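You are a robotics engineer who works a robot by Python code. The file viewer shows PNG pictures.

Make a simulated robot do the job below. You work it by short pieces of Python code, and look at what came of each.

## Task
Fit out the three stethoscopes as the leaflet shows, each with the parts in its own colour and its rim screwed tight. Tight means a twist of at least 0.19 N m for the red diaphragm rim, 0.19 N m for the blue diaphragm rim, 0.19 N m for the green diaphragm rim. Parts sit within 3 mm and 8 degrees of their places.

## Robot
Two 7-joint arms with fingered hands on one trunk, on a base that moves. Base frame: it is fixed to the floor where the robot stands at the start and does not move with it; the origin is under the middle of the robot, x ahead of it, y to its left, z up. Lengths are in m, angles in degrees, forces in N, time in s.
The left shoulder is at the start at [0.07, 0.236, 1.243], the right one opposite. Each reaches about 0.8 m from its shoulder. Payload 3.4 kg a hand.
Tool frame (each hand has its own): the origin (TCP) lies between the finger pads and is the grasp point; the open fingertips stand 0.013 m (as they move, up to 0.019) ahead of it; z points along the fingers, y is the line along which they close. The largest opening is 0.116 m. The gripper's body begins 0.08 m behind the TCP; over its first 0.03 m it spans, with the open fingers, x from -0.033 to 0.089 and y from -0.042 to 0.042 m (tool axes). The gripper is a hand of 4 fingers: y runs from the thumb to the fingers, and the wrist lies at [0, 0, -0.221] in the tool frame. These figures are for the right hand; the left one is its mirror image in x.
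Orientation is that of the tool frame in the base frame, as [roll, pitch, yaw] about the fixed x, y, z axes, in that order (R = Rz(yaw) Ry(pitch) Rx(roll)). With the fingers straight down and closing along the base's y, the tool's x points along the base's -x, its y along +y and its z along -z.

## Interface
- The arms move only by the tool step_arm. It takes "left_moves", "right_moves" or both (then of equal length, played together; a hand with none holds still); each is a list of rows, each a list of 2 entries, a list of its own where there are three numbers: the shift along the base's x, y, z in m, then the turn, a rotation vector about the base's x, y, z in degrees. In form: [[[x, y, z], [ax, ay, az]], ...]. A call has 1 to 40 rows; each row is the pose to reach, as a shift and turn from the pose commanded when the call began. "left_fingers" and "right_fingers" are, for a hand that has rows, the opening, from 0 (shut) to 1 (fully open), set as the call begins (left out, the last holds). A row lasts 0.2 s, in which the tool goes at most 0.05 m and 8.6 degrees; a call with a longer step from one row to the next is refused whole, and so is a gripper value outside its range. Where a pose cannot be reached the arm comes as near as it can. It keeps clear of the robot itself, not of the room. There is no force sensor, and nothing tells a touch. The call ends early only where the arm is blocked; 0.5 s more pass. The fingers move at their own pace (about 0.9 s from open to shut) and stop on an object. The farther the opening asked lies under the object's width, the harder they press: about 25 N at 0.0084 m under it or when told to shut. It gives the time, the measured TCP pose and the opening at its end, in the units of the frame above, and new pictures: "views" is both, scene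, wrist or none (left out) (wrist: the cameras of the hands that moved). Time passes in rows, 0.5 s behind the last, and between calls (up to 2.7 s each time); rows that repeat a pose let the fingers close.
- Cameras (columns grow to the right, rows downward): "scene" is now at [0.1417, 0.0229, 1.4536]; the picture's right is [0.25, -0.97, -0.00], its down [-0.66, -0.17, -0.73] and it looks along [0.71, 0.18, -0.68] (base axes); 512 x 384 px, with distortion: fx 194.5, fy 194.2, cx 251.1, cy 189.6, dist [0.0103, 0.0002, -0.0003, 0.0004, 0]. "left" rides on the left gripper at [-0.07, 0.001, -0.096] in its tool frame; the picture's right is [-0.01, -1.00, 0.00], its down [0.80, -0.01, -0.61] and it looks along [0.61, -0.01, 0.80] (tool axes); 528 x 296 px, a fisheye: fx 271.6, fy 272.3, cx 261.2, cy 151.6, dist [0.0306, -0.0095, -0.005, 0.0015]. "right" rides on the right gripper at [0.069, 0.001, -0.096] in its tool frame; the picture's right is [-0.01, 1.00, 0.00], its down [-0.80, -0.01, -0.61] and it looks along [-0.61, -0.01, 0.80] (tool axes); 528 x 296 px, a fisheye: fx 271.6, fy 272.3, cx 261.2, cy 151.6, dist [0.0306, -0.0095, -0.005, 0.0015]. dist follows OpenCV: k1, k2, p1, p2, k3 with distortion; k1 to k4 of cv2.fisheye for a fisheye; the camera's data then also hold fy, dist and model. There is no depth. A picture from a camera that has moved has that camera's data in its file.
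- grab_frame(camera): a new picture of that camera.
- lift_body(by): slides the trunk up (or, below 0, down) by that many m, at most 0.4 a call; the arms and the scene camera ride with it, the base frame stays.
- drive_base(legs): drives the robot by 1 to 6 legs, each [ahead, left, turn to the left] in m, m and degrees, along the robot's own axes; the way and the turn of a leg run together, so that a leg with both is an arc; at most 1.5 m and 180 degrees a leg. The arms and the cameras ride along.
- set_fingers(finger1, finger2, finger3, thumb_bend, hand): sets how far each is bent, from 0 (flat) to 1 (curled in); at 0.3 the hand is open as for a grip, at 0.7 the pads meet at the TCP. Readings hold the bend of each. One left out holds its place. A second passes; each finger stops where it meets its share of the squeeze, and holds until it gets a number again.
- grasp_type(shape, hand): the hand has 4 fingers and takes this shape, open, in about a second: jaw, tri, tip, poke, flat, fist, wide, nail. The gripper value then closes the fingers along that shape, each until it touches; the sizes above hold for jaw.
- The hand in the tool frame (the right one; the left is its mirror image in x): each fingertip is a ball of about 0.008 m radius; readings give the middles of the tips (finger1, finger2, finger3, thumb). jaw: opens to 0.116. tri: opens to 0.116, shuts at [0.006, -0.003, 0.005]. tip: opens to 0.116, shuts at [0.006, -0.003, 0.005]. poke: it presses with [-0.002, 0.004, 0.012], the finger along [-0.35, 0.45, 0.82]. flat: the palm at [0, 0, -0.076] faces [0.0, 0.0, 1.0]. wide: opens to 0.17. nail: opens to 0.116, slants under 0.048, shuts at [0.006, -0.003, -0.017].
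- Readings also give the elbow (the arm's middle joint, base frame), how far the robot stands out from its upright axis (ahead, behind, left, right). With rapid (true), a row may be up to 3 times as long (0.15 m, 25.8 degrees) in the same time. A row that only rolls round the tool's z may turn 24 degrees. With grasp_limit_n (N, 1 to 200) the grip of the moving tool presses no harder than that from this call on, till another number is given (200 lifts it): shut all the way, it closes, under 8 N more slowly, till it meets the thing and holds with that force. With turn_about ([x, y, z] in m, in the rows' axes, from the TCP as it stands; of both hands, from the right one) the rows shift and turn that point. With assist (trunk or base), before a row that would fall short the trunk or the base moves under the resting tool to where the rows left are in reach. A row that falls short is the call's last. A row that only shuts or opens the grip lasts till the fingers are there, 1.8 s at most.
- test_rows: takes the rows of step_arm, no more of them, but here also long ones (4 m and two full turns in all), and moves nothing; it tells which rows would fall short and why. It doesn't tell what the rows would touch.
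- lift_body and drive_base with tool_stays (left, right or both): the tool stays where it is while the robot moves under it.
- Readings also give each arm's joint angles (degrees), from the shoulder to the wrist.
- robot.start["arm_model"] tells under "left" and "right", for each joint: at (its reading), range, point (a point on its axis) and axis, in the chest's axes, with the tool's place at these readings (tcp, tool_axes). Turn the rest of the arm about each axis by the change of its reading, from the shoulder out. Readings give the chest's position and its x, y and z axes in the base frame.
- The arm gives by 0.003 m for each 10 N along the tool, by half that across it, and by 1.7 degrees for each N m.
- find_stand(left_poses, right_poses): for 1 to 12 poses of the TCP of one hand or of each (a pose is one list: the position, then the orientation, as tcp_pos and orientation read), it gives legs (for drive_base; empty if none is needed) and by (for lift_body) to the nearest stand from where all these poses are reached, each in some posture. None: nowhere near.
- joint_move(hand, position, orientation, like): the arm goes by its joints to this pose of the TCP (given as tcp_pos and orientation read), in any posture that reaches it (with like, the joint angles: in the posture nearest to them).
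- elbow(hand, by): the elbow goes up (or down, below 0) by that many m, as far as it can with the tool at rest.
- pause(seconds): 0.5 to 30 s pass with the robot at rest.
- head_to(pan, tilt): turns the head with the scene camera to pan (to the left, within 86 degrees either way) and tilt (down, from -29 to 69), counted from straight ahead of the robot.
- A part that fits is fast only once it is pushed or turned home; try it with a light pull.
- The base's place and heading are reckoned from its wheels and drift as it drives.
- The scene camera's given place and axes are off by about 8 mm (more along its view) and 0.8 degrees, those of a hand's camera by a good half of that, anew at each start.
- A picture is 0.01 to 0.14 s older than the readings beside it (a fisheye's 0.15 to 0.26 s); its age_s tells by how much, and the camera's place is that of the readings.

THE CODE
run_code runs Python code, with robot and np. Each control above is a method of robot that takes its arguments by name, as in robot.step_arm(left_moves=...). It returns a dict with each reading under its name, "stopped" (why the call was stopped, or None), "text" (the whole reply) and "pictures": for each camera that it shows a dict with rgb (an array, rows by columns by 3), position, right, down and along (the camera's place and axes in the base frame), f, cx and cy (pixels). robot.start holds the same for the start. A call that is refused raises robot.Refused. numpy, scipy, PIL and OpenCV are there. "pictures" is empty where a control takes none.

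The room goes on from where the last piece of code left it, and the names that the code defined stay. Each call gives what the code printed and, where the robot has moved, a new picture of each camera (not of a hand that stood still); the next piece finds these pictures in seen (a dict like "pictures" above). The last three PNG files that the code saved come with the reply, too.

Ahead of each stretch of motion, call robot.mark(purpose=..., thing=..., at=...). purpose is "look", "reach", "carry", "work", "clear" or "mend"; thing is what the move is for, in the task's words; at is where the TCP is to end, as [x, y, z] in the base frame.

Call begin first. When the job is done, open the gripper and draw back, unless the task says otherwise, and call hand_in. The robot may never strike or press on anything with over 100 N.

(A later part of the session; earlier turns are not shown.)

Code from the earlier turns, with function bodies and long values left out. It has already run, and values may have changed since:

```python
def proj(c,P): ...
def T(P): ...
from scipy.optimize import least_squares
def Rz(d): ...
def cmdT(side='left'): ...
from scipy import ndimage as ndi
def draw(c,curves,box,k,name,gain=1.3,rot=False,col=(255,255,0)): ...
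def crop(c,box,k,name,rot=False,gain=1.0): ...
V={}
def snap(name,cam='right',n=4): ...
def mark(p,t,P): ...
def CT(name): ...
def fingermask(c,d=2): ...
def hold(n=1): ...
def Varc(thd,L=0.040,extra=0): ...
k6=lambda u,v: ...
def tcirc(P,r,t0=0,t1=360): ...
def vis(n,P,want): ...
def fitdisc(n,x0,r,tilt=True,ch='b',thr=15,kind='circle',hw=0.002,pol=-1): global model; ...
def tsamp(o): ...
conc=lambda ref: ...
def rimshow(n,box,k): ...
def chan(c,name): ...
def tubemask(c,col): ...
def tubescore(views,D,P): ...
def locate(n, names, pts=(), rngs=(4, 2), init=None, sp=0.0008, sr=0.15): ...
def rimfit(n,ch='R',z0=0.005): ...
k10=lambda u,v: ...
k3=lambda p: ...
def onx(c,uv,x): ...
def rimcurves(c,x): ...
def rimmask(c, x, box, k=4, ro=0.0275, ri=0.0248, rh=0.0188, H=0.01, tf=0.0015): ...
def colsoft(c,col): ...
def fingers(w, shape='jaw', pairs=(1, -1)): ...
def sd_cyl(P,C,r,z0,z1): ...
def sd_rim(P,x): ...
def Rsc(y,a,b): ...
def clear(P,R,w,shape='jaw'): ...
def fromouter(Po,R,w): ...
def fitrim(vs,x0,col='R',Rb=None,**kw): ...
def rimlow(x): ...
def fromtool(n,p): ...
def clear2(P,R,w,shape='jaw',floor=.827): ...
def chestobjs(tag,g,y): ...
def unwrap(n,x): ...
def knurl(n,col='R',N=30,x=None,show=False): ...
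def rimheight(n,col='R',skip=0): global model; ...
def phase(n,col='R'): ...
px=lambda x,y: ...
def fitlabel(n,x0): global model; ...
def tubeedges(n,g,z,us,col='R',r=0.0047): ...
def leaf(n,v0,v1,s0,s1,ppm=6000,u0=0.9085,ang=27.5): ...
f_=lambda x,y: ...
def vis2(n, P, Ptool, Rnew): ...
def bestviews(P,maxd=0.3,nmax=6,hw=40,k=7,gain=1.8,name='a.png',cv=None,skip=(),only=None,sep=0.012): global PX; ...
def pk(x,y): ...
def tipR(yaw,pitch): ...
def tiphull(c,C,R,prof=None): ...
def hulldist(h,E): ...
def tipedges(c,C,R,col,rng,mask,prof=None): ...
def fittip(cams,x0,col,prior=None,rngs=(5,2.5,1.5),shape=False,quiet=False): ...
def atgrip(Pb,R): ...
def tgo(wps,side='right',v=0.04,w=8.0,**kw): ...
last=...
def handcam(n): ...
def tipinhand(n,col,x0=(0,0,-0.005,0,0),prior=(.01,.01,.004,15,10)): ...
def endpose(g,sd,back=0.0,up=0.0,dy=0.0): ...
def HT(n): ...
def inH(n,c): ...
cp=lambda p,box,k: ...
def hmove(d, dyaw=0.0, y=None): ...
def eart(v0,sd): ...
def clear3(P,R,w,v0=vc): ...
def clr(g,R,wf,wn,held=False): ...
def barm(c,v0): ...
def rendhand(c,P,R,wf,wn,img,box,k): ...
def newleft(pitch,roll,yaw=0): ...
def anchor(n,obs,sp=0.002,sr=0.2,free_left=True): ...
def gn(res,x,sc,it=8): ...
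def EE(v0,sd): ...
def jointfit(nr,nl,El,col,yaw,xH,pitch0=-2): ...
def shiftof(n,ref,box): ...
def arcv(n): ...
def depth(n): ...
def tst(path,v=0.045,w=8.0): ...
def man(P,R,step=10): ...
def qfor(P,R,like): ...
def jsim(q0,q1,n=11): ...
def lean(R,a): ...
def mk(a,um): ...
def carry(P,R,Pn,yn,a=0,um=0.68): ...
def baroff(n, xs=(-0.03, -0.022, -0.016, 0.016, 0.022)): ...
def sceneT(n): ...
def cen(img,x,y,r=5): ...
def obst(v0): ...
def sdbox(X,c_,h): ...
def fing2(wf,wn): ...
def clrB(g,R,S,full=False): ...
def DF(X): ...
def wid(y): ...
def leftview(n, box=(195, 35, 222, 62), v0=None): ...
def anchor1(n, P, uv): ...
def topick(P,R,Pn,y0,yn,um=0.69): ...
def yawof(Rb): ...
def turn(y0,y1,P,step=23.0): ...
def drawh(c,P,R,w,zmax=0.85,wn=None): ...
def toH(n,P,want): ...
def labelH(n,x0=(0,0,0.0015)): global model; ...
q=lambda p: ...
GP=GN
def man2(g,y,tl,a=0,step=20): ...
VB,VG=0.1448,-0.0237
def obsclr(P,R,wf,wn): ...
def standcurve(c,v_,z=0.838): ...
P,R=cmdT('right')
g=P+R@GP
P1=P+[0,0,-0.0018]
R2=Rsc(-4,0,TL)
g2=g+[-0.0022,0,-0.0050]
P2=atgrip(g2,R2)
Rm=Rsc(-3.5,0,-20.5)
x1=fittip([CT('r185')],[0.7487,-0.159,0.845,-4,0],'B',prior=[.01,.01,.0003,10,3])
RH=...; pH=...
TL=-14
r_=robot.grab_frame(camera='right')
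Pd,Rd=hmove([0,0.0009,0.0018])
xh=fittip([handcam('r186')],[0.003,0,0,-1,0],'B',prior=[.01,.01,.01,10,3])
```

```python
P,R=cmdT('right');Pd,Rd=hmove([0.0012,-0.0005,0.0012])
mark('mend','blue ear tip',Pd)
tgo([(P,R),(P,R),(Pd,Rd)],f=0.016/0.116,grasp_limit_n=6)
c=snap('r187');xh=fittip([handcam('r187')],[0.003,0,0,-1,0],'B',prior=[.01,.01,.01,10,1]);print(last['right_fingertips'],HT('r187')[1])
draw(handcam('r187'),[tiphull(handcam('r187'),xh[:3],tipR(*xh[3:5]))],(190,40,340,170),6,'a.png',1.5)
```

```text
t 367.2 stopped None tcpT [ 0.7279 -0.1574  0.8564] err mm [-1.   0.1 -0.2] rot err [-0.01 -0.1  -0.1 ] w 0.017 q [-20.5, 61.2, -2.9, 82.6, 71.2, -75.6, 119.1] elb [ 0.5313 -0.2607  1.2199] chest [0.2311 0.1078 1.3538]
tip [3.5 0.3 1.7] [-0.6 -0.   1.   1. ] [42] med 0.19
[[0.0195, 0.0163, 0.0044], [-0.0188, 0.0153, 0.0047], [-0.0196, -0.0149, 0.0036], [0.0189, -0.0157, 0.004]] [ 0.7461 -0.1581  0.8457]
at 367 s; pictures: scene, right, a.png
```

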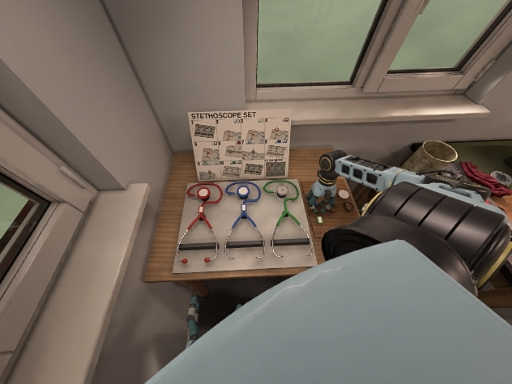

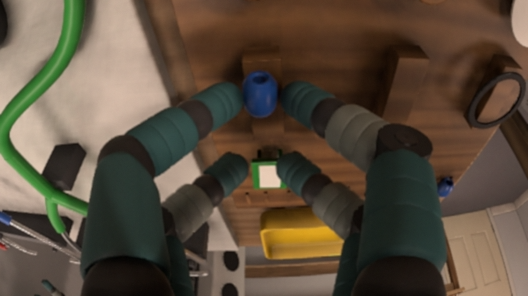

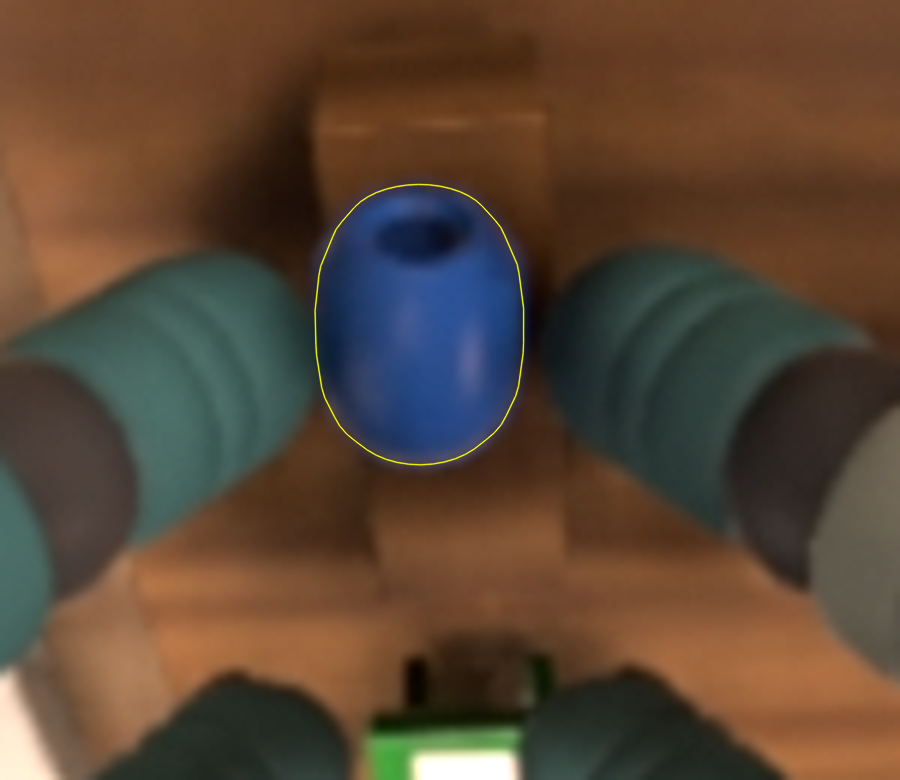

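```python
mark('reach','blue ear tip',cmdT('right')[0])
tgo(hold(1),f=0.009/0.116,grasp_limit_n=4)
c=snap('r188');xh=fittip([handcam('r188')],[0.003,0,0,-1,0],'B',prior=[.01,.01,.01,10,3]);print(last['right_fingertips'])
draw(handcam('r188'),[tiphull(handcam('r188'),xh[:3],tipR(*xh[3:5]))],(190,40,340,170),6,'a.png',1.5)
```

```text
t 368.2 stopped None tcpT [ 0.728  -0.1574  0.8564] err mm [-0.9  0.1 -0.2] rot err [-0.01 -0.1  -0.1 ] w 0.013 q [-20.5, 61.2, -3.0, 82.6, 71.2, -75.6, 119.1] elb [ 0.5311 -0.259   1.2175] chest [0.2311 0.1078 1.3538]
tip [ 3.5 -0.1  1.4] [-1.01 -0.28  1.    1.  ] [31] med 0.19
[[0.0197, 0.0129, 0.0041], [-0.0189, 0.0085, 0.0031], [-0.0197, -0.008, 0.002], [0.0188, -0.0127, 0.0044]]
at 368 s; pictures: scene, right, a.png
```

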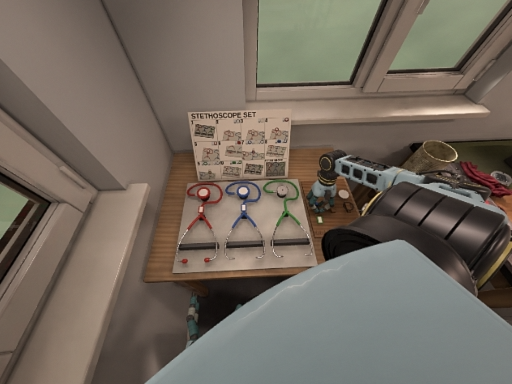

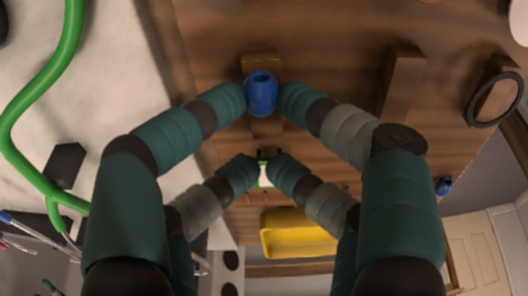

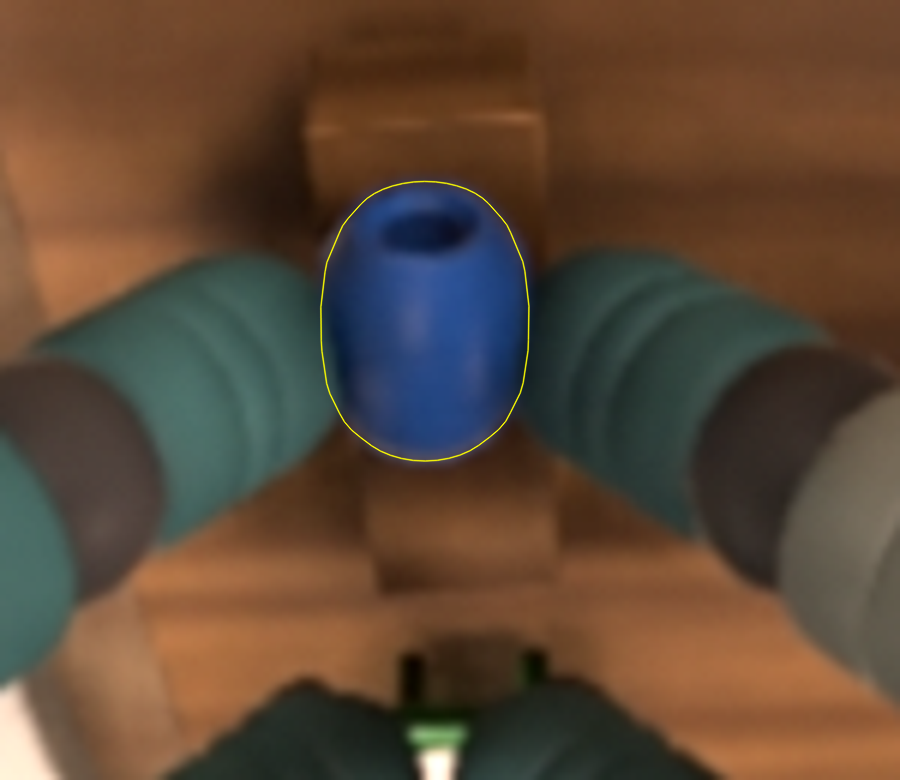

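```python
P,R=cmdT('right');g=P+R@GP
def gp(g_,y,tl=None): R_=Rsc(y,0,TL if tl is None else tl);return (atgrip(g_,R_),R_)
gh=np.array([0.535,0.160,0.882])
path=[(P+[0,0,0.008],R),gp(g+[-0.003,0.003,0.025],-2),gp([0.725,-0.125,0.900],8),gp([0.665,0.0,0.910],42),gp([0.585,0.105,0.910],74),gp([0.543,0.152,0.900],87),gp(gh,90)]
print(tst(path,v=0.04))
mark('carry','blue ear tip',path[-1][0])
tgo(path,v=0.04,ease=1)
c=snap('r189');xh=fittip([handcam('r189')],[0.003,0,0,-1,0],'B',prior=[.01,.01,.01,10,3]);print(last['right_fingertips'],HT('r189')[1])
snap('l53','left');leftview('l53')
c=CT('r189');draw(c,[proj(c,eart(VB,1)[:40]),proj(c,np.array([0.535,VB+0.0362,0.8672]))],(170,0,360,150),5,'a.png',1.3)
c=CT('l53');draw(c,[proj(c,np.array([0.535,VB+0.0362,0.8672])),proj(c,np.array([0.535,VB-0.0362,0.8672]))],(230,0,380,80),7,'b.png',1.5)
```

```text
(16, 'every row is in reach')
t 372.6 stopped None tcpT [0.5344 0.1423 0.8914] err mm [-0.1 -0.4 -0. ] rot err [ 0.4  -0.1  -0.28] w 0.0123 q [14.5, 31.2, -59.6, 113.2, 29.3, -106.3, 95.8] elb [ 0.5482 -0.1073  1.1184] chest [0.2304 0.1091 1.3534]
tip [-2.9  0.  -7.6] [1.53 0.38 1.   1.  ] [28] med 0.29
[[0.0197, 0.0129, 0.0041], [-0.0189, 0.0081, 0.0016], [-0.0197, -0.008, 0.002], [0.0188, -0.0127, 0.0044]] [0.5348 0.1614 0.8817]
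l53 shift [-0.1   0.88]
at 373 s; pictures: scene, right, a.png, b.png
```

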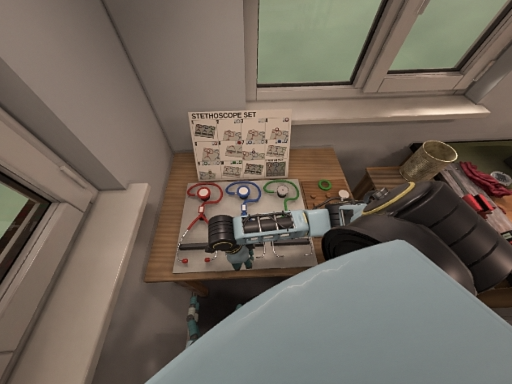

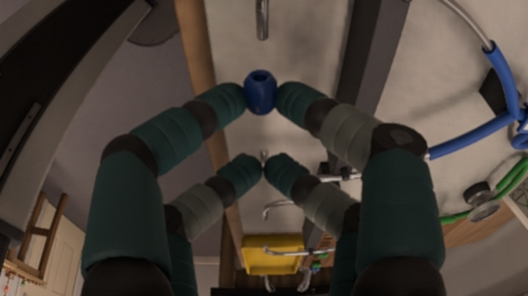

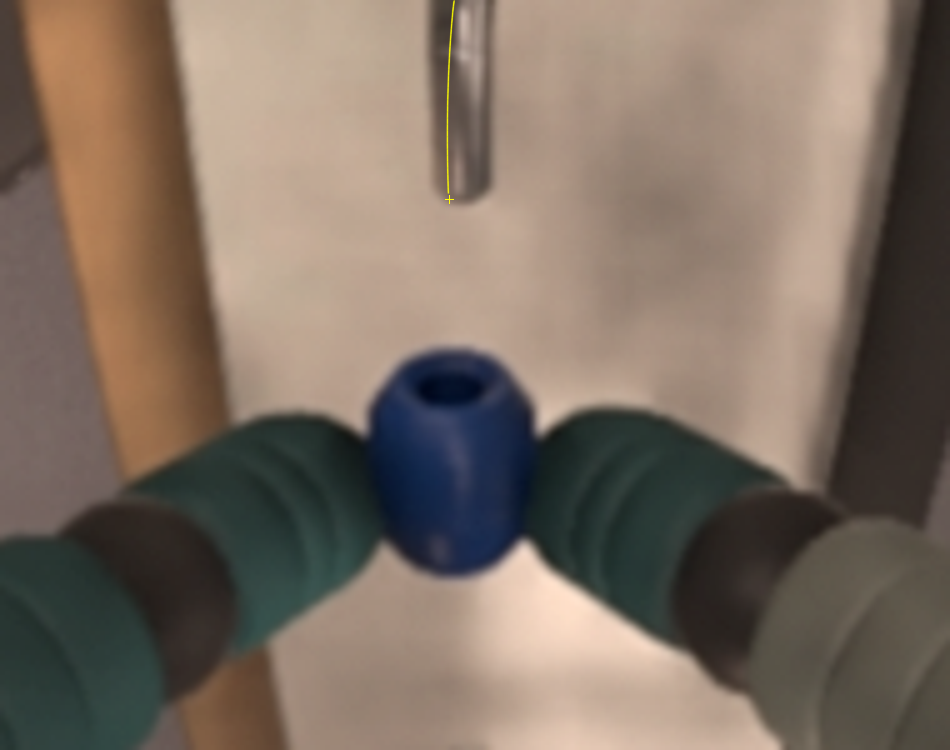

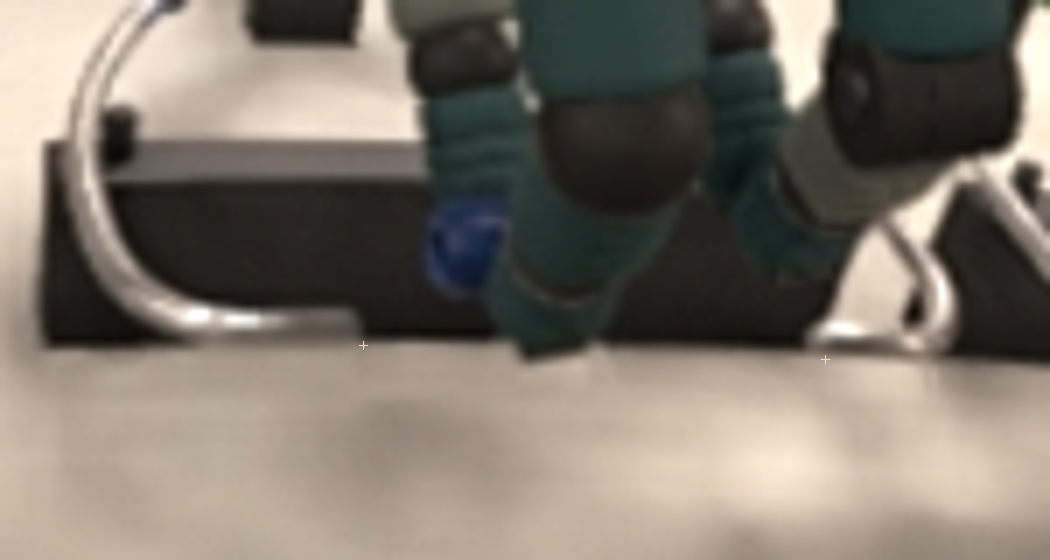

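```python
TPROF=np.array([[0,0.00255],[0.03,0.00255]])
def tubeE(c,E_,yaw,rng,L=0.013,mask=None,thr=2.0):
    # edge points of the last L of a tube that runs from its end E_ along yaw
    R=tipR(yaw,0);h=tiphull(c,E_,R,TPROF);Lc=np.r_[0,np.cumsum(np.linalg.norm(np.diff(h,axis=0),axis=1))];s_=np.arange(0,Lc[-1],1.2)
    f=lambda s:np.stack([np.interp(s%Lc[-1],Lc,h[:,0]),np.interp(s%Lc[-1],Lc,h[:,1])],1)
    uv=f(s_);tg=f(s_+1)-f(s_-1);tg/=np.linalg.norm(tg,axis=1)[:,None];n=np.stack([tg[:,1],-tg[:,0]],1);n*=np.sign(((uv-uv.mean(0))*n).sum(1))[:,None]
    a0,a1=proj(c,np.array([E_,E_+R@[L,0,0]]));t=(uv-a0)@(a1-a0)/((a1-a0)@(a1-a0));img=c['rgbf'].mean(2);out=[]
    for p,q in zip(uv[t<1],n[t<1]):
        if not(3<p[0]<524 and 3<p[1]<293): continue
        pp=np.round(p+q*2).astype(int)
        if mask is not None and (mask[int(round(p[1])),int(round(p[0]))] or mask[np.clip(pp[1],0,295),pp[0]]): continue
        ss=np.arange(-rng-3,rng+3,0.1);pts=p+ss[:,None]*q;pr=ndi.map_coordinates(img,[pts[:,1],pts[:,0]],order=1,mode='nearest');g=ndi.gaussian_filter1d(pr,7,order=1)*10
        j=np.argmax(np.where(np.abs(ss)<=rng,g,-1e9))
        if g[j]<thr or abs(ss[j])>rng-0.1: continue
        out.append(p+ss[j]*q)
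    return np.array(out).reshape(-1,2)
def bluemask(c,col='B'):
    a=c['rgbf'];m=(a[...,2]>a[...,0]+6) if col=='B' else (a[...,1]>a[...,0]+8)
    return ndi.binary_dilation(m,iterations=2)|fingermask(c,1)
def fittube(cams,E0,yaw,sz=0.0002,col='B',quiet=False):
    z=np.r_[0,0,0,yaw,1.0];E0=np.array(E0)
    for rng in (4,2.5,1.5):
        Es=[tubeE(c,E0+z[:3]*1e-3,z[3],rng,mask=bluemask(c,col)) for c in cams]
        def res(z):
            pf=TPROF*[1,z[4]];r=np.concatenate([hulldist(tiphull(c,E0+z[:3]*1e-3,tipR(z[3],0),pf),e) for c,e in zip(cams,Es) if len(e)])
            return np.r_[np.sign(r)*np.sqrt(2*.09*(np.sqrt(1+r*r/.09)-1))/0.3,z[2]*1e-3/sz,(z[3]-yaw)/5,(z[4]-1)/.1,z[0]/10,z[1]/10]
        z=least_squares(res,z,diff_step=None,x_scale=[1,1,1,2,.05],jac=lambda z:np.stack([(res(z+e)-res(z-e))/(2*e.sum()) for e in np.diag([.05,.05,.05,.1,.005])],1)).x
    E_=E0+z[:3]*1e-3
    if not quiet: print('tube end',np.round(E_*1e3,1),'yaw',round(z[3],1),'scale',round(z[4],2),[len(e) for e in Es])
    return E_,z[3],Es
E1,yw1,Es=fittube([CT('r189')],[0.536,0.182,0.8672],90)
RH,pH=HT('r189');print(np.round(RH.T@(E1-pH)*1e3,1),np.degrees(np.arctan2(RH[1,0],RH[0,0])))
c=CT('r189');draw(c,[tiphull(c,E1,tipR(yw1,0),TPROF)]+[e for e in Es[0][::2]],(235,0,290,55),14,'a.png',1.3)
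```

```text
tube end [536.  182.  867.2] yaw 89.4 scale 0.94 [63]
[ 20.5  -1.2 -14.7] 89.86615727946092
at 373 s; pictures: a.png
```

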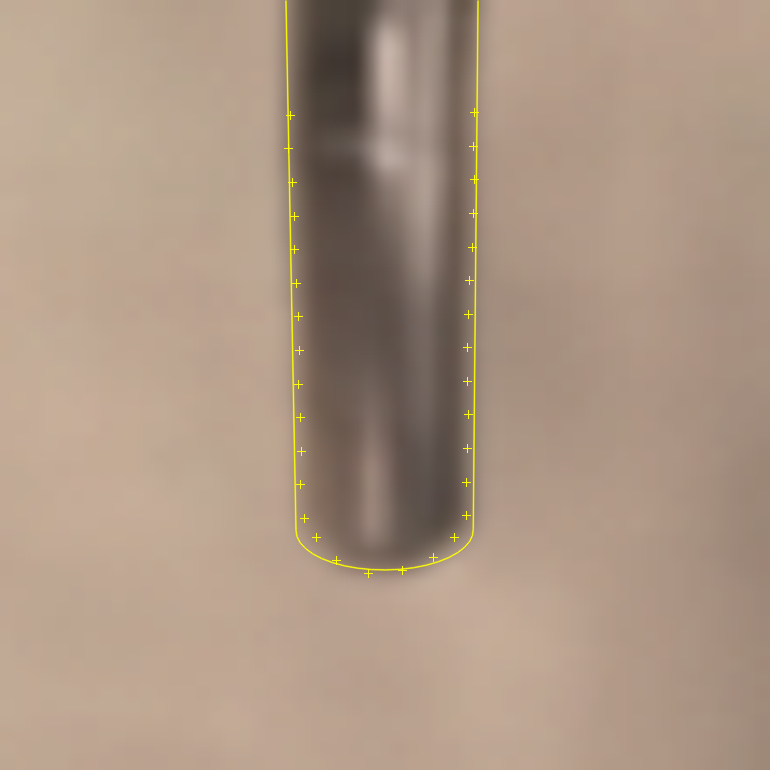

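```python
Pd,Rd=toH('r189',E1,[0.0163,0,0.0004]);P,_=cmdT('right')
mark('carry','blue ear tip',Pd)
tgo([(Pd,Rd)],v=0.009,ease=1)
c=snap('r190');xh=fittip([handcam('r190')],[0.0026,0,0.0004,0,0],'B',prior=[.01,.01,.0002,10,3]);print(last['right_fingertips'],HT('r190')[1])
E2,yw2,Es=fittube([CT('r190')],E1,90)
RH,pH=HT('r190');print('end in H',np.round(RH.T@(E2-pH)*1e3,1))
E3,yw3,_=fittube([CT('r189'),CT('r190')],E1,90,sz=0.005);print(np.round(RH.T@(E3-pH)*1e3,1))
snap('l54','left');leftview('l54')
c=CT('r190');draw(c,[tiphull(c,E2,tipR(yw2,0),TPROF)],(205,20,315,130),8,'a.png',1.4)
crop(V['l54'],(255,15,335,65),13,'b.png',gain=1.7)
```

```text
t 373.5 stopped None tcpT [0.536  0.1478 0.8744] err mm [ 0.3  0.8 -2. ] rot err [ 0.4  -0.1  -0.18] w 0.0123 q [14.5, 30.0, -60.3, 109.7, 28.3, -103.9, 94.9] elb [ 0.546  -0.1053  1.1151] chest [0.2304 0.1092 1.3534]
tip [2.2 0.2 0.4] [-0.38 -1.75  1.    1.  ] [22] med 0.37
[[0.0197, 0.0129, 0.0041], [-0.0189, 0.0081, 0.0016], [-0.0197, -0.008, 0.002], [0.0188, -0.0127, 0.0044]] [0.535  0.1647 0.8667]
tube end [535.8 182.5 867.2] yaw 89.5 scale 0.93 [64]
end in H [17.7 -0.8  0.4]
tube end [535.9 179.7 862.9] yaw 89.5 scale 0.98 [60, 60]
[15.  -0.9 -3.9]
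Traceback (most recent call last):
  File "code302", line 8, in <module>
    snap('l54','left');leftview('l54')
                       ~~~~~~~~^^^^^^^
  File "code231", line 3, in leftview
    sh=shiftof(n,'l33',box);V[n].update({k:V['l33'][k] for k in ('position','right','down','along')});DV[n]=DV['l33'].copy()
  File "code191", line 4, in shiftof
    W=np.eye(2,3,dtype=np.float32);cc,W=cv2.findTransformECC(a[box[1]:box[3],box[0]:box[2]],b[box[1]:box[3],box[0]:box[2]],W,cv2.MOTION_TRANSLATION,(3,100,1e-6),None,1);return W[:,2].copy()
                                        ~~~~~~~~~~~~~~~~~~~~^^^^^^^^^^^^^^^^^^^^^^^^^^^^^^^^^^^^^^^^^^^^^^^^^^^^^^^^^^^^^^^^^^^^^^^^^^^^^^^^^^^^^^^^^^^^^^^^^^^^^^^^^^^^
cv2.error: OpenCV(4.12.0) /io/opencv/modules/video/src/ecc.cpp:589: error: (-7:Iterations do not converge) The algorithm stopped before its convergence. The correlation is going to be minimized. Images may be uncorrelated or non-overlapped in function 'findTransformECC'
at 373 s; pictures: scene, right
```

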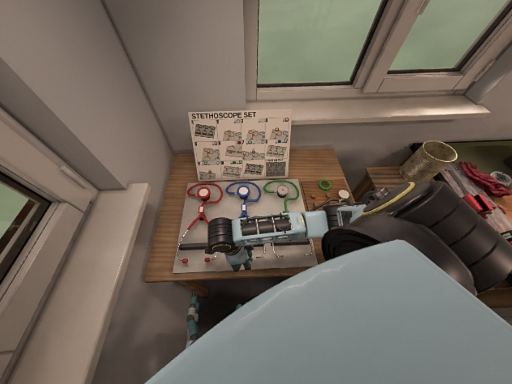

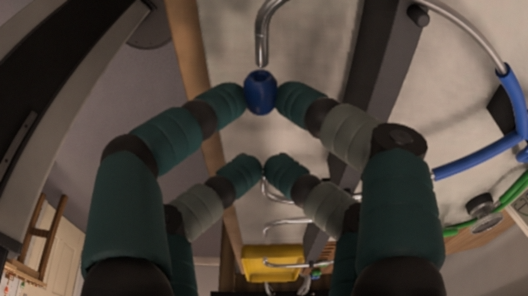

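```python
c=CT('r190');draw(c,[tiphull(c,E2,tipR(yw2,0),TPROF)],(205,20,315,130),8,'a.png',1.4)
crop(V['l54'],(260,22,320,62),17,'b.png',gain=2.0)
print(CT('l33')['position'])
```

```text
[0.3223 0.2556 1.0167]
at 373 s; pictures: a.png, b.png
```

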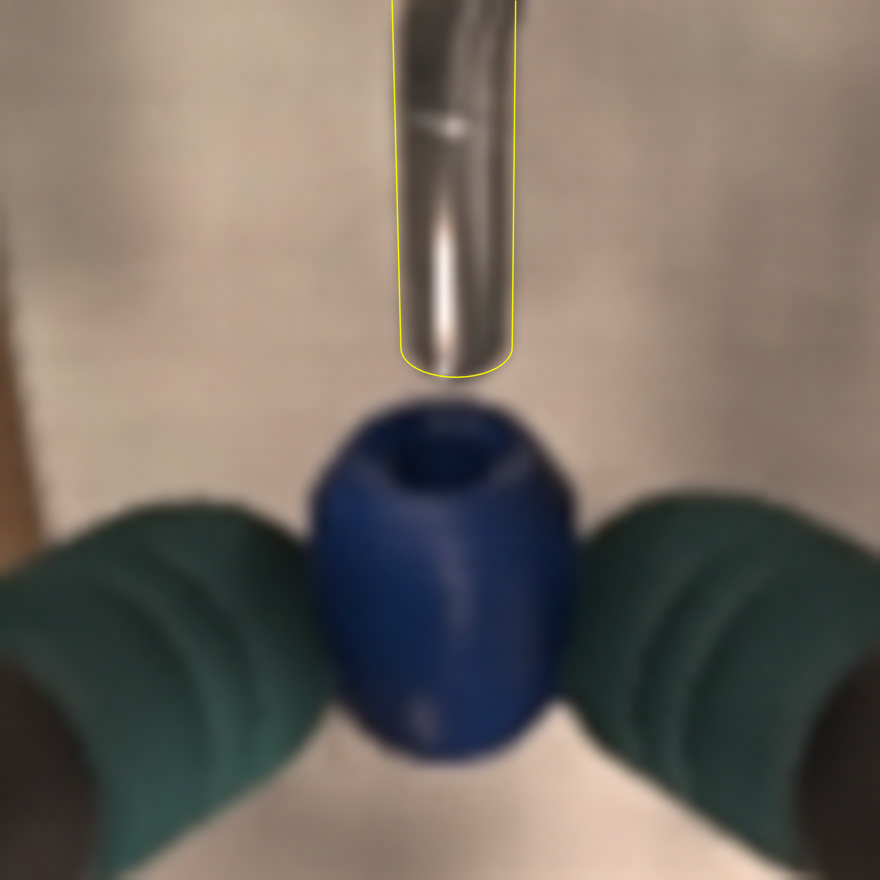

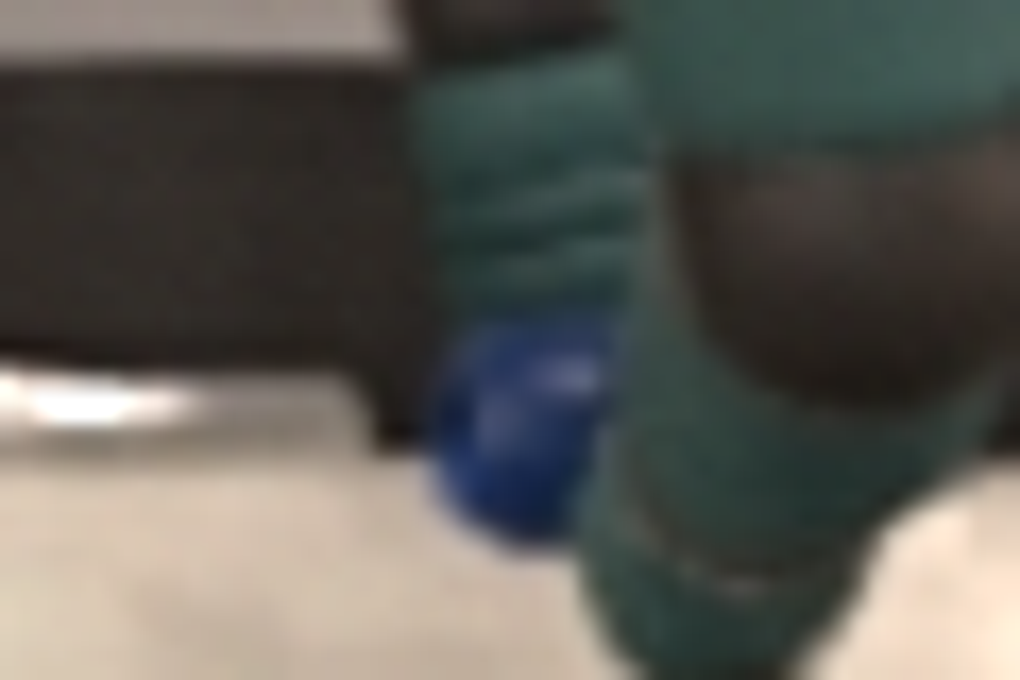

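```python
Pd,Rd=hmove([0.0083,-0.0006,0.0]);P,_=cmdT('right')
mark('work','blue ear tip',Pd)
tgo([(P+(Pd-P)*[1,0.45,1],Rd),(Pd,Rd)],v=0.005,ease=1)
c=snap('r191');xh=fittip([handcam('r191')],[0.0026,0,0.0004,0,0],'B',prior=[.01,.01,.0002,10,3]);print(last['right_fingertips'],HT('r191')[1])
snap('l55','left')
crop(V['r191'],(205,20,315,130),8,'a.png',gain=1.4)
crop(V['l55'],(260,22,320,62),17,'b.png',gain=2.0)
```

```text
t 374.2 stopped None tcpT [0.5353 0.1543 0.8756] err mm [-1.  -1.  -0.8] rot err [ 0.2  -0.1  -0.18] w 0.0123 q [15.3, 28.5, -60.4, 108.2, 28.2, -104.3, 94.7] elb [ 0.5472 -0.0959  1.1127] chest [0.2303 0.1088 1.3534]
tip [4.2 0.8 0.4] [ 8.83 -0.53  1.    1.  ] [15] med 0.34
[[0.0197, 0.0129, 0.0041], [-0.0189, 0.0081, 0.0016], [-0.0197, -0.008, 0.002], [0.0173, -0.0135, 0.0029]] [0.5358 0.1718 0.8669]
at 374 s; pictures: scene, right, a.png, b.png
```

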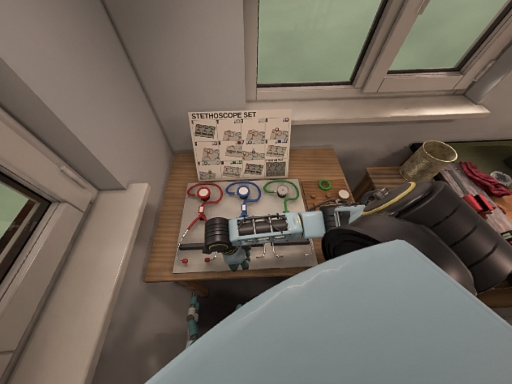

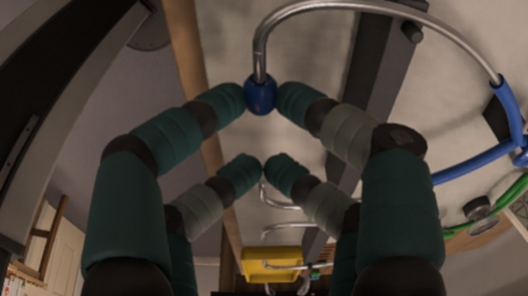

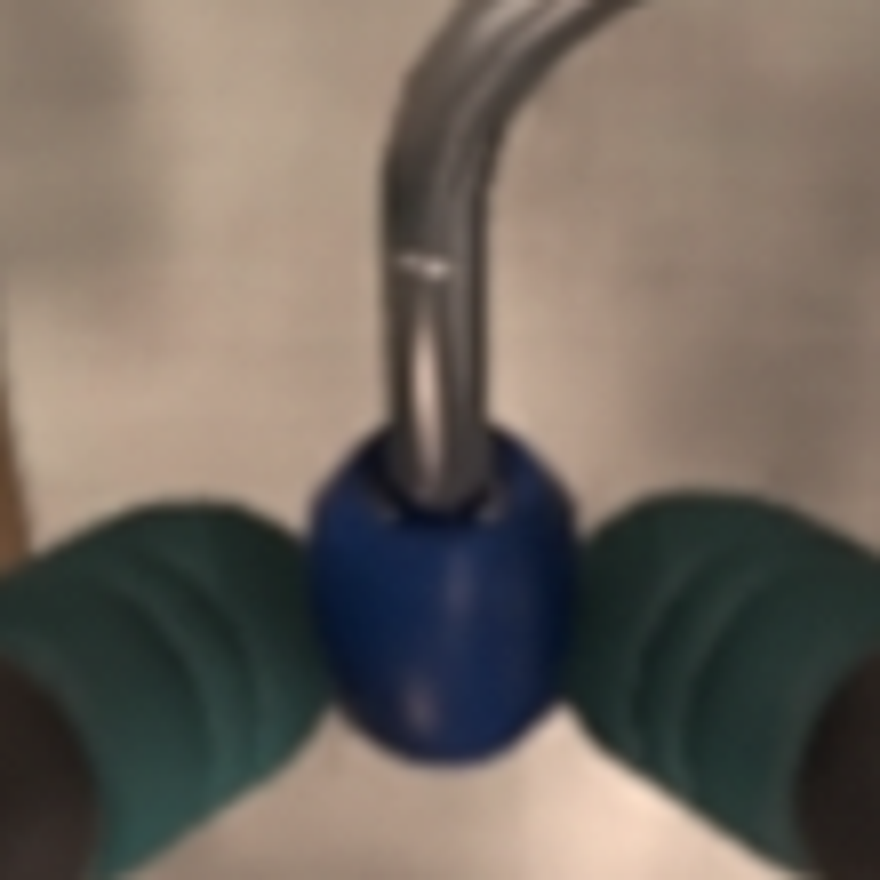

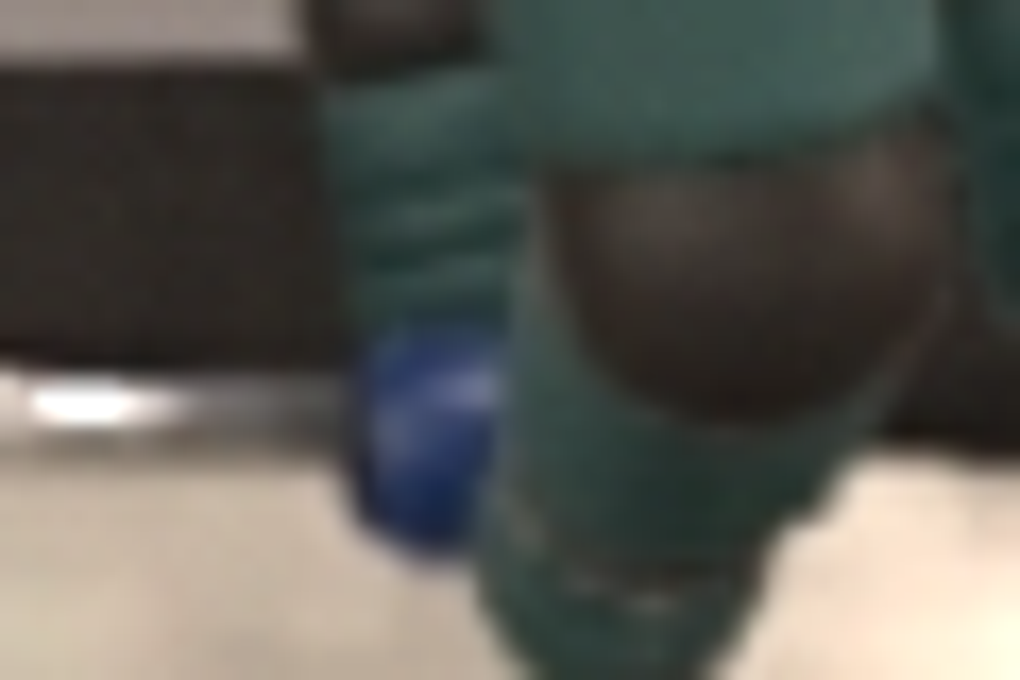

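```python
Pd,Rd=hmove([0.0024,0.0001,0.0013])
tgo([(Pd,Rd)],v=0.005)
c=snap('r192');print(last['right_fingertips'],HT('r192')[1])
snap('l56','left')
crop(V['r192'],(205,20,315,130),8,'a.png',gain=1.4)
crop(V['l56'],(260,22,320,62),17,'b.png',gain=2.0)
```

```text
t 374.8 stopped None tcpT [0.5348 0.1557 0.8771] err mm [-1.3 -2.  -0.6] rot err [ 0.2  -0.1  -0.18] w 0.0123 q [15.5, 28.1, -60.4, 108.2, 28.2, -104.7, 94.8] elb [ 0.5423 -0.0937  1.1154] chest [0.2311 0.1079 1.3544]
[[0.0197, 0.0129, 0.0041], [-0.0189, 0.0081, 0.0016], [-0.0197, -0.008, 0.002], [0.0173, -0.0135, 0.0029]] [0.5369 0.1746 0.8695]
at 375 s; pictures: scene, a.png, b.png
```

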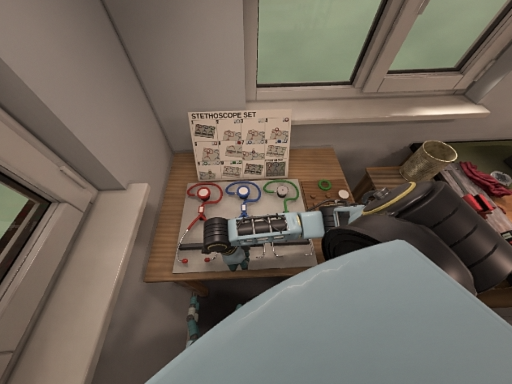

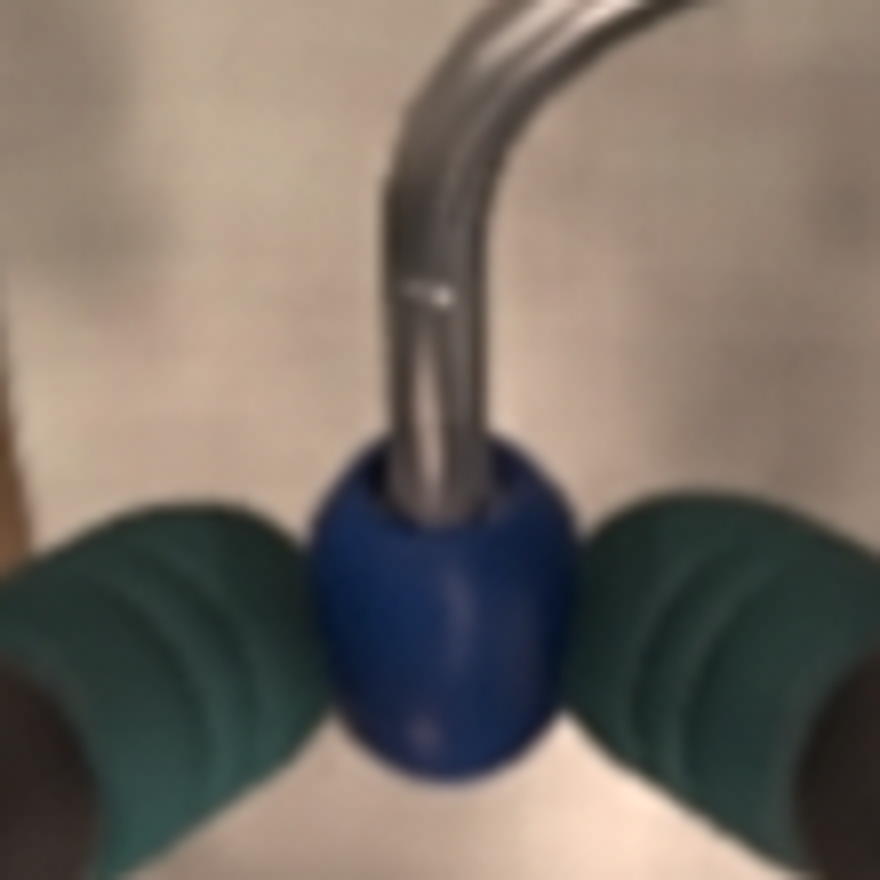

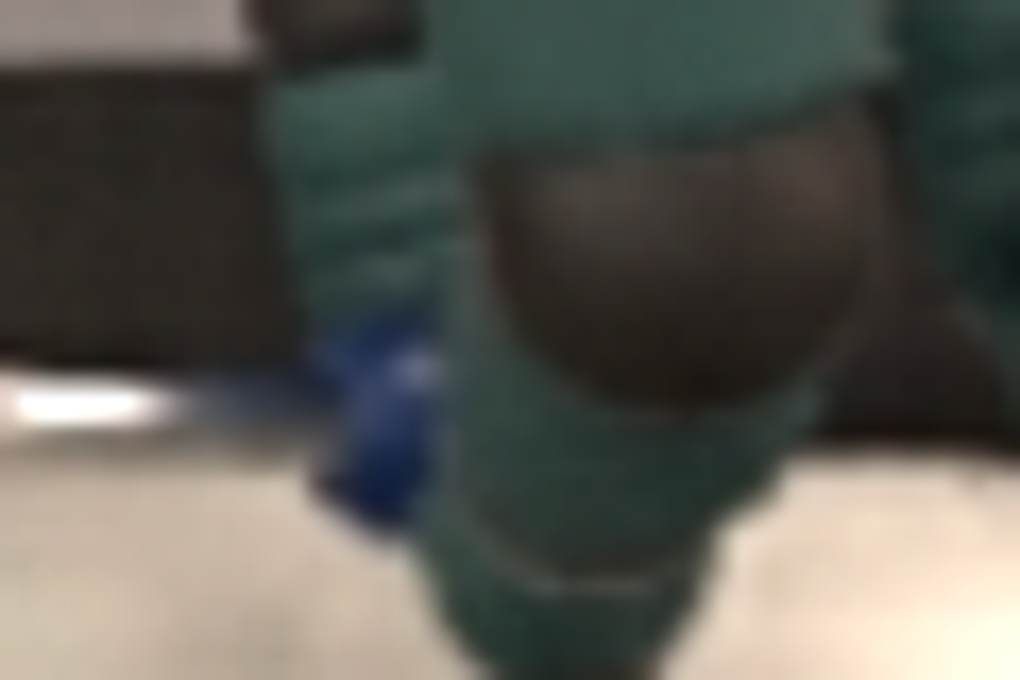

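```python
Pd,Rd=hmove([0.0105,0.0,0.0002]);P,R=cmdT('right')
mark('work','blue ear tip',Pd)
tgo([(P,R),(P,R),(Pd,Rd)],v=0.003,f=0.003/0.116,grasp_limit_n=20)
c=snap('r193');print(last['right_fingertips'],HT('r193')[1])
snap('l57','left')
crop(V['r193'],(205,20,315,140),8,'a.png',gain=1.4)
crop(V['l57'],(250,22,310,62),17,'b.png',gain=2.0)
```

```text
t 376.7 stopped None tcpT [0.5362 0.1645 0.8778] err mm [ 0.  -3.7 -0.1] rot err [-0.1  0.  -0.2] w 0.0116 q [16.6, 26.1, -60.6, 106.0, 28.2, -105.2, 94.5] elb [ 0.5463 -0.0858  1.1113] chest [0.2309 0.1083 1.3529]
[[0.0195, 0.0117, 0.0036], [-0.0185, 0.0049, 0.0018], [-0.0193, -0.0048, 0.0014], [0.0173, -0.012, 0.0029]] [0.5365 0.1831 0.8661]
at 377 s; pictures: scene, right, a.png, b.png
```

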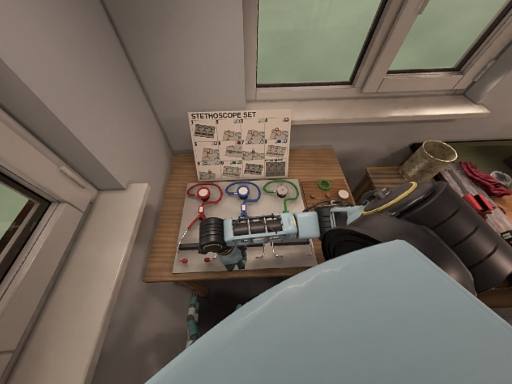

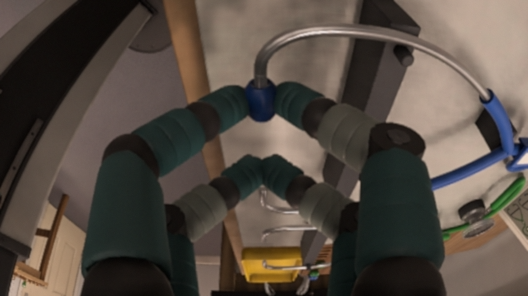

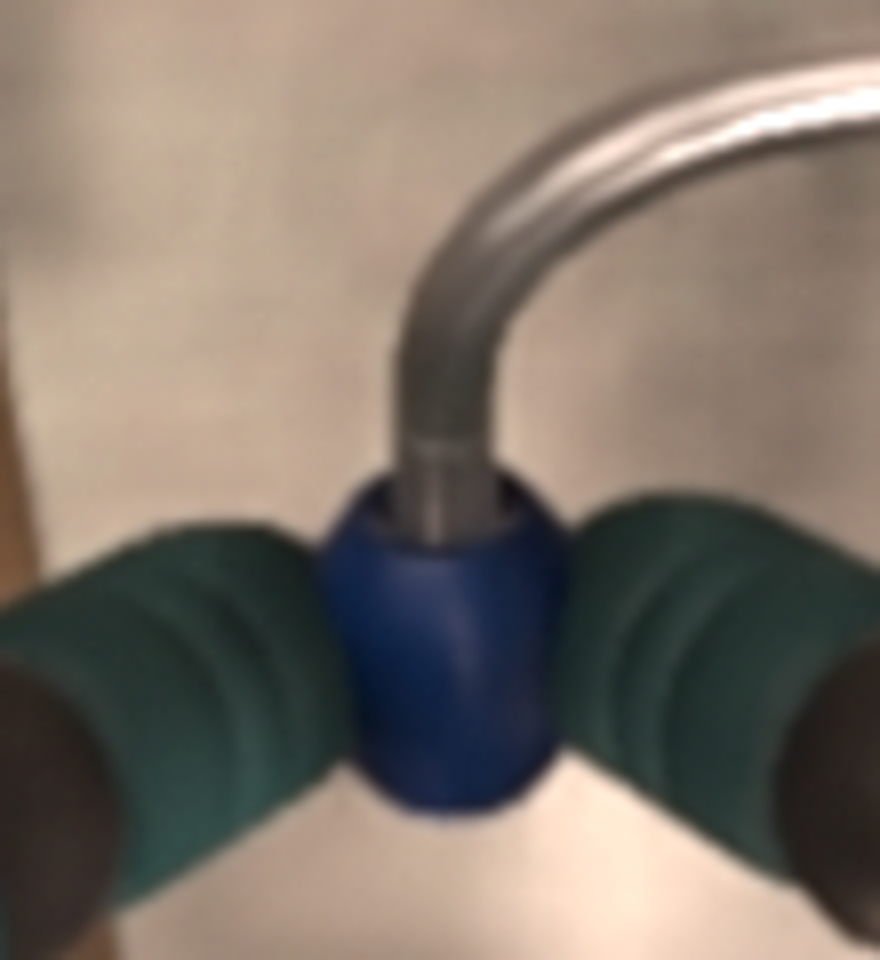

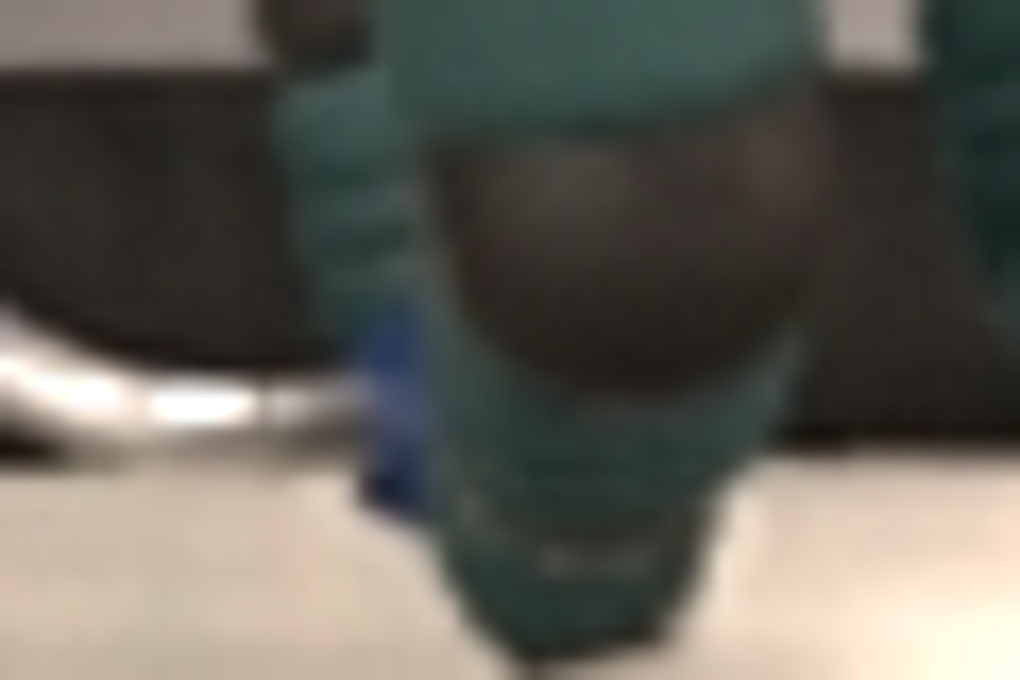

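```python
Pd,Rd=hmove([0.0045,0.0,0.0]);P,R=cmdT('right')
mark('work','blue ear tip',Pd)
tgo([(Pd,Rd)],v=0.0025)
c=snap('r194');print(last['right_fingertips'],HT('r194')[1])
snap('l58','left')
crop(V['r194'],(205,20,315,140),8,'a.png',gain=1.4)
crop(V['l58'],(250,22,310,62),17,'b.png',gain=2.0)
```

```text
t 377.6 stopped None tcpT [0.5347 0.1666 0.8763] err mm [-1.5 -6.  -1.6] rot err [-0.2  0.  -0.2] w 0.0116 q [17.8, 25.7, -61.6, 105.3, 29.0, -105.1, 95.2] elb [ 0.5483 -0.0779  1.1115] chest [0.231  0.1068 1.3526]
[[0.0192, 0.0106, 0.0045], [-0.0185, 0.0049, 0.0018], [-0.0193, -0.0048, 0.0014], [0.0173, -0.012, 0.0029]] [0.5365 0.1852 0.8669]
at 378 s; pictures: scene, a.png, b.png
```

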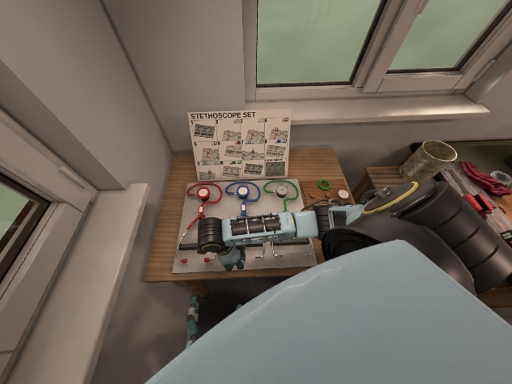

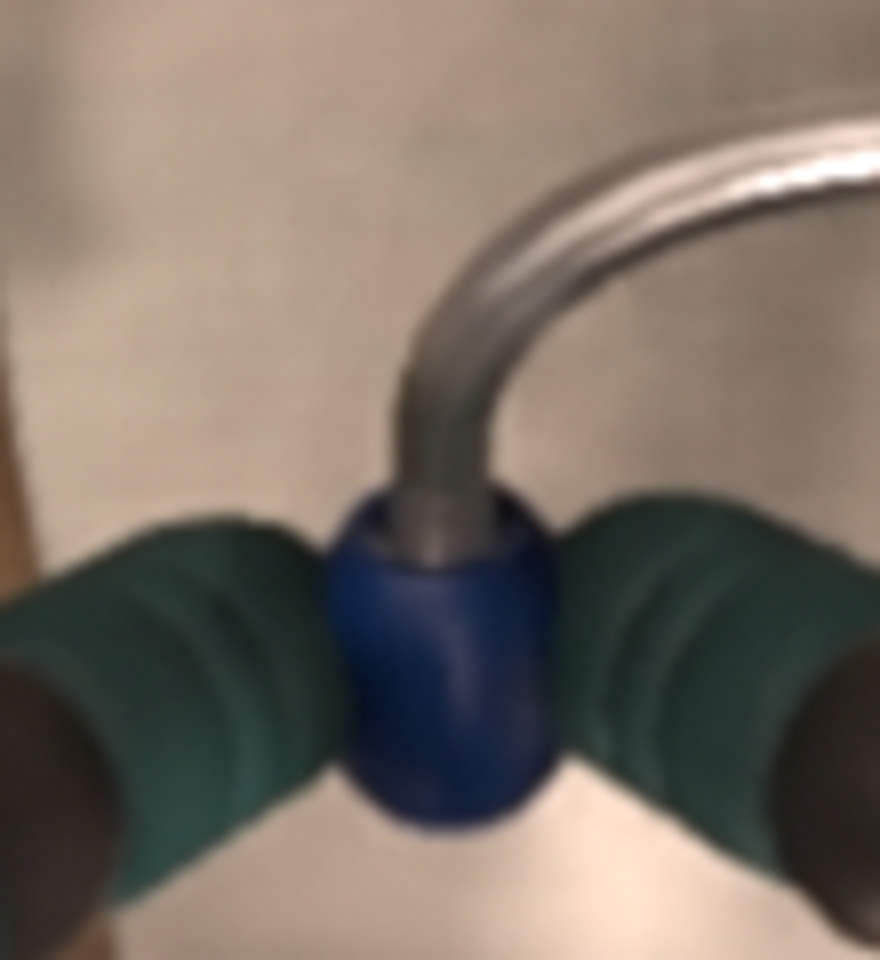

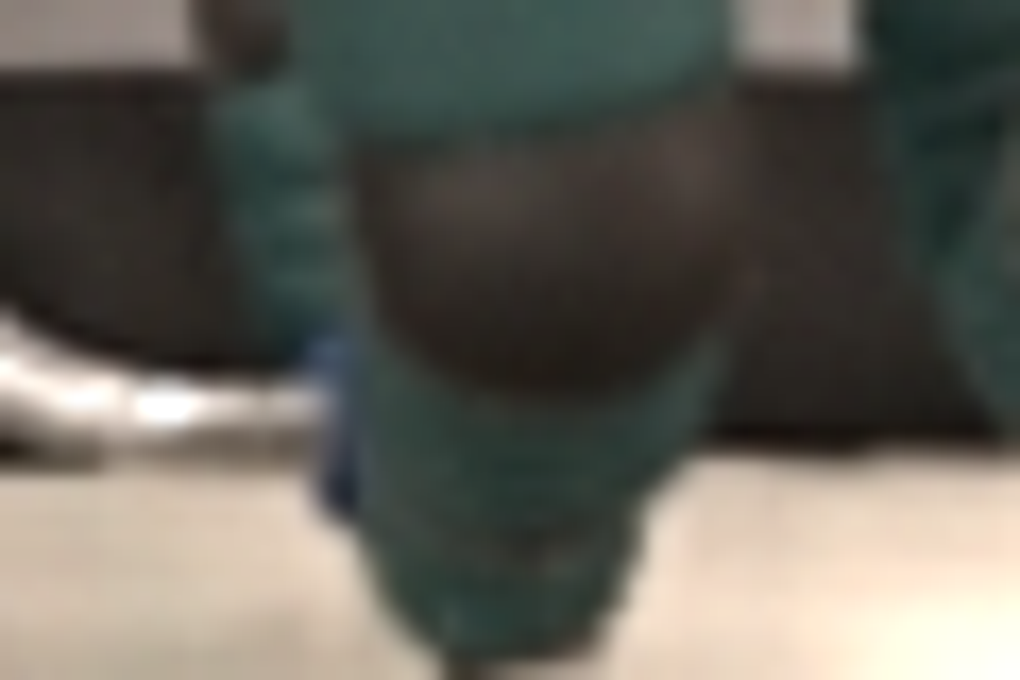

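```python
Pd,Rd=hmove([-0.0085,0.0,0.0]);P,R=cmdT('right')
mark('work','blue ear tip',Pd)
tgo([(Pd,Rd)],v=0.0035,f=0.008/0.116,grasp_limit_n=5)
c=snap('r195');print(last['right_fingertips'],HT('r195')[1])
crop(V['r195'],(205,20,315,140),8,'a.png',gain=1.4)
```

```text
t 378.9 stopped None tcpT [0.5355 0.1654 0.8775] err mm [-0.7  1.2 -0.4] rot err [ 0.1  -0.1  -0.18] w 0.0107 q [17.1, 27.0, -61.3, 106.8, 28.9, -104.8, 95.3] elb [ 0.5476 -0.0849  1.1144] chest [0.2311 0.1094 1.3539]
[[0.0188, 0.0125, 0.0039], [-0.0185, 0.0082, 0.0017], [-0.0186, -0.0066, 0.002], [0.0188, -0.0128, 0.0047]] [0.5368 0.1831 0.8683]
at 379 s; pictures: scene, a.png
```

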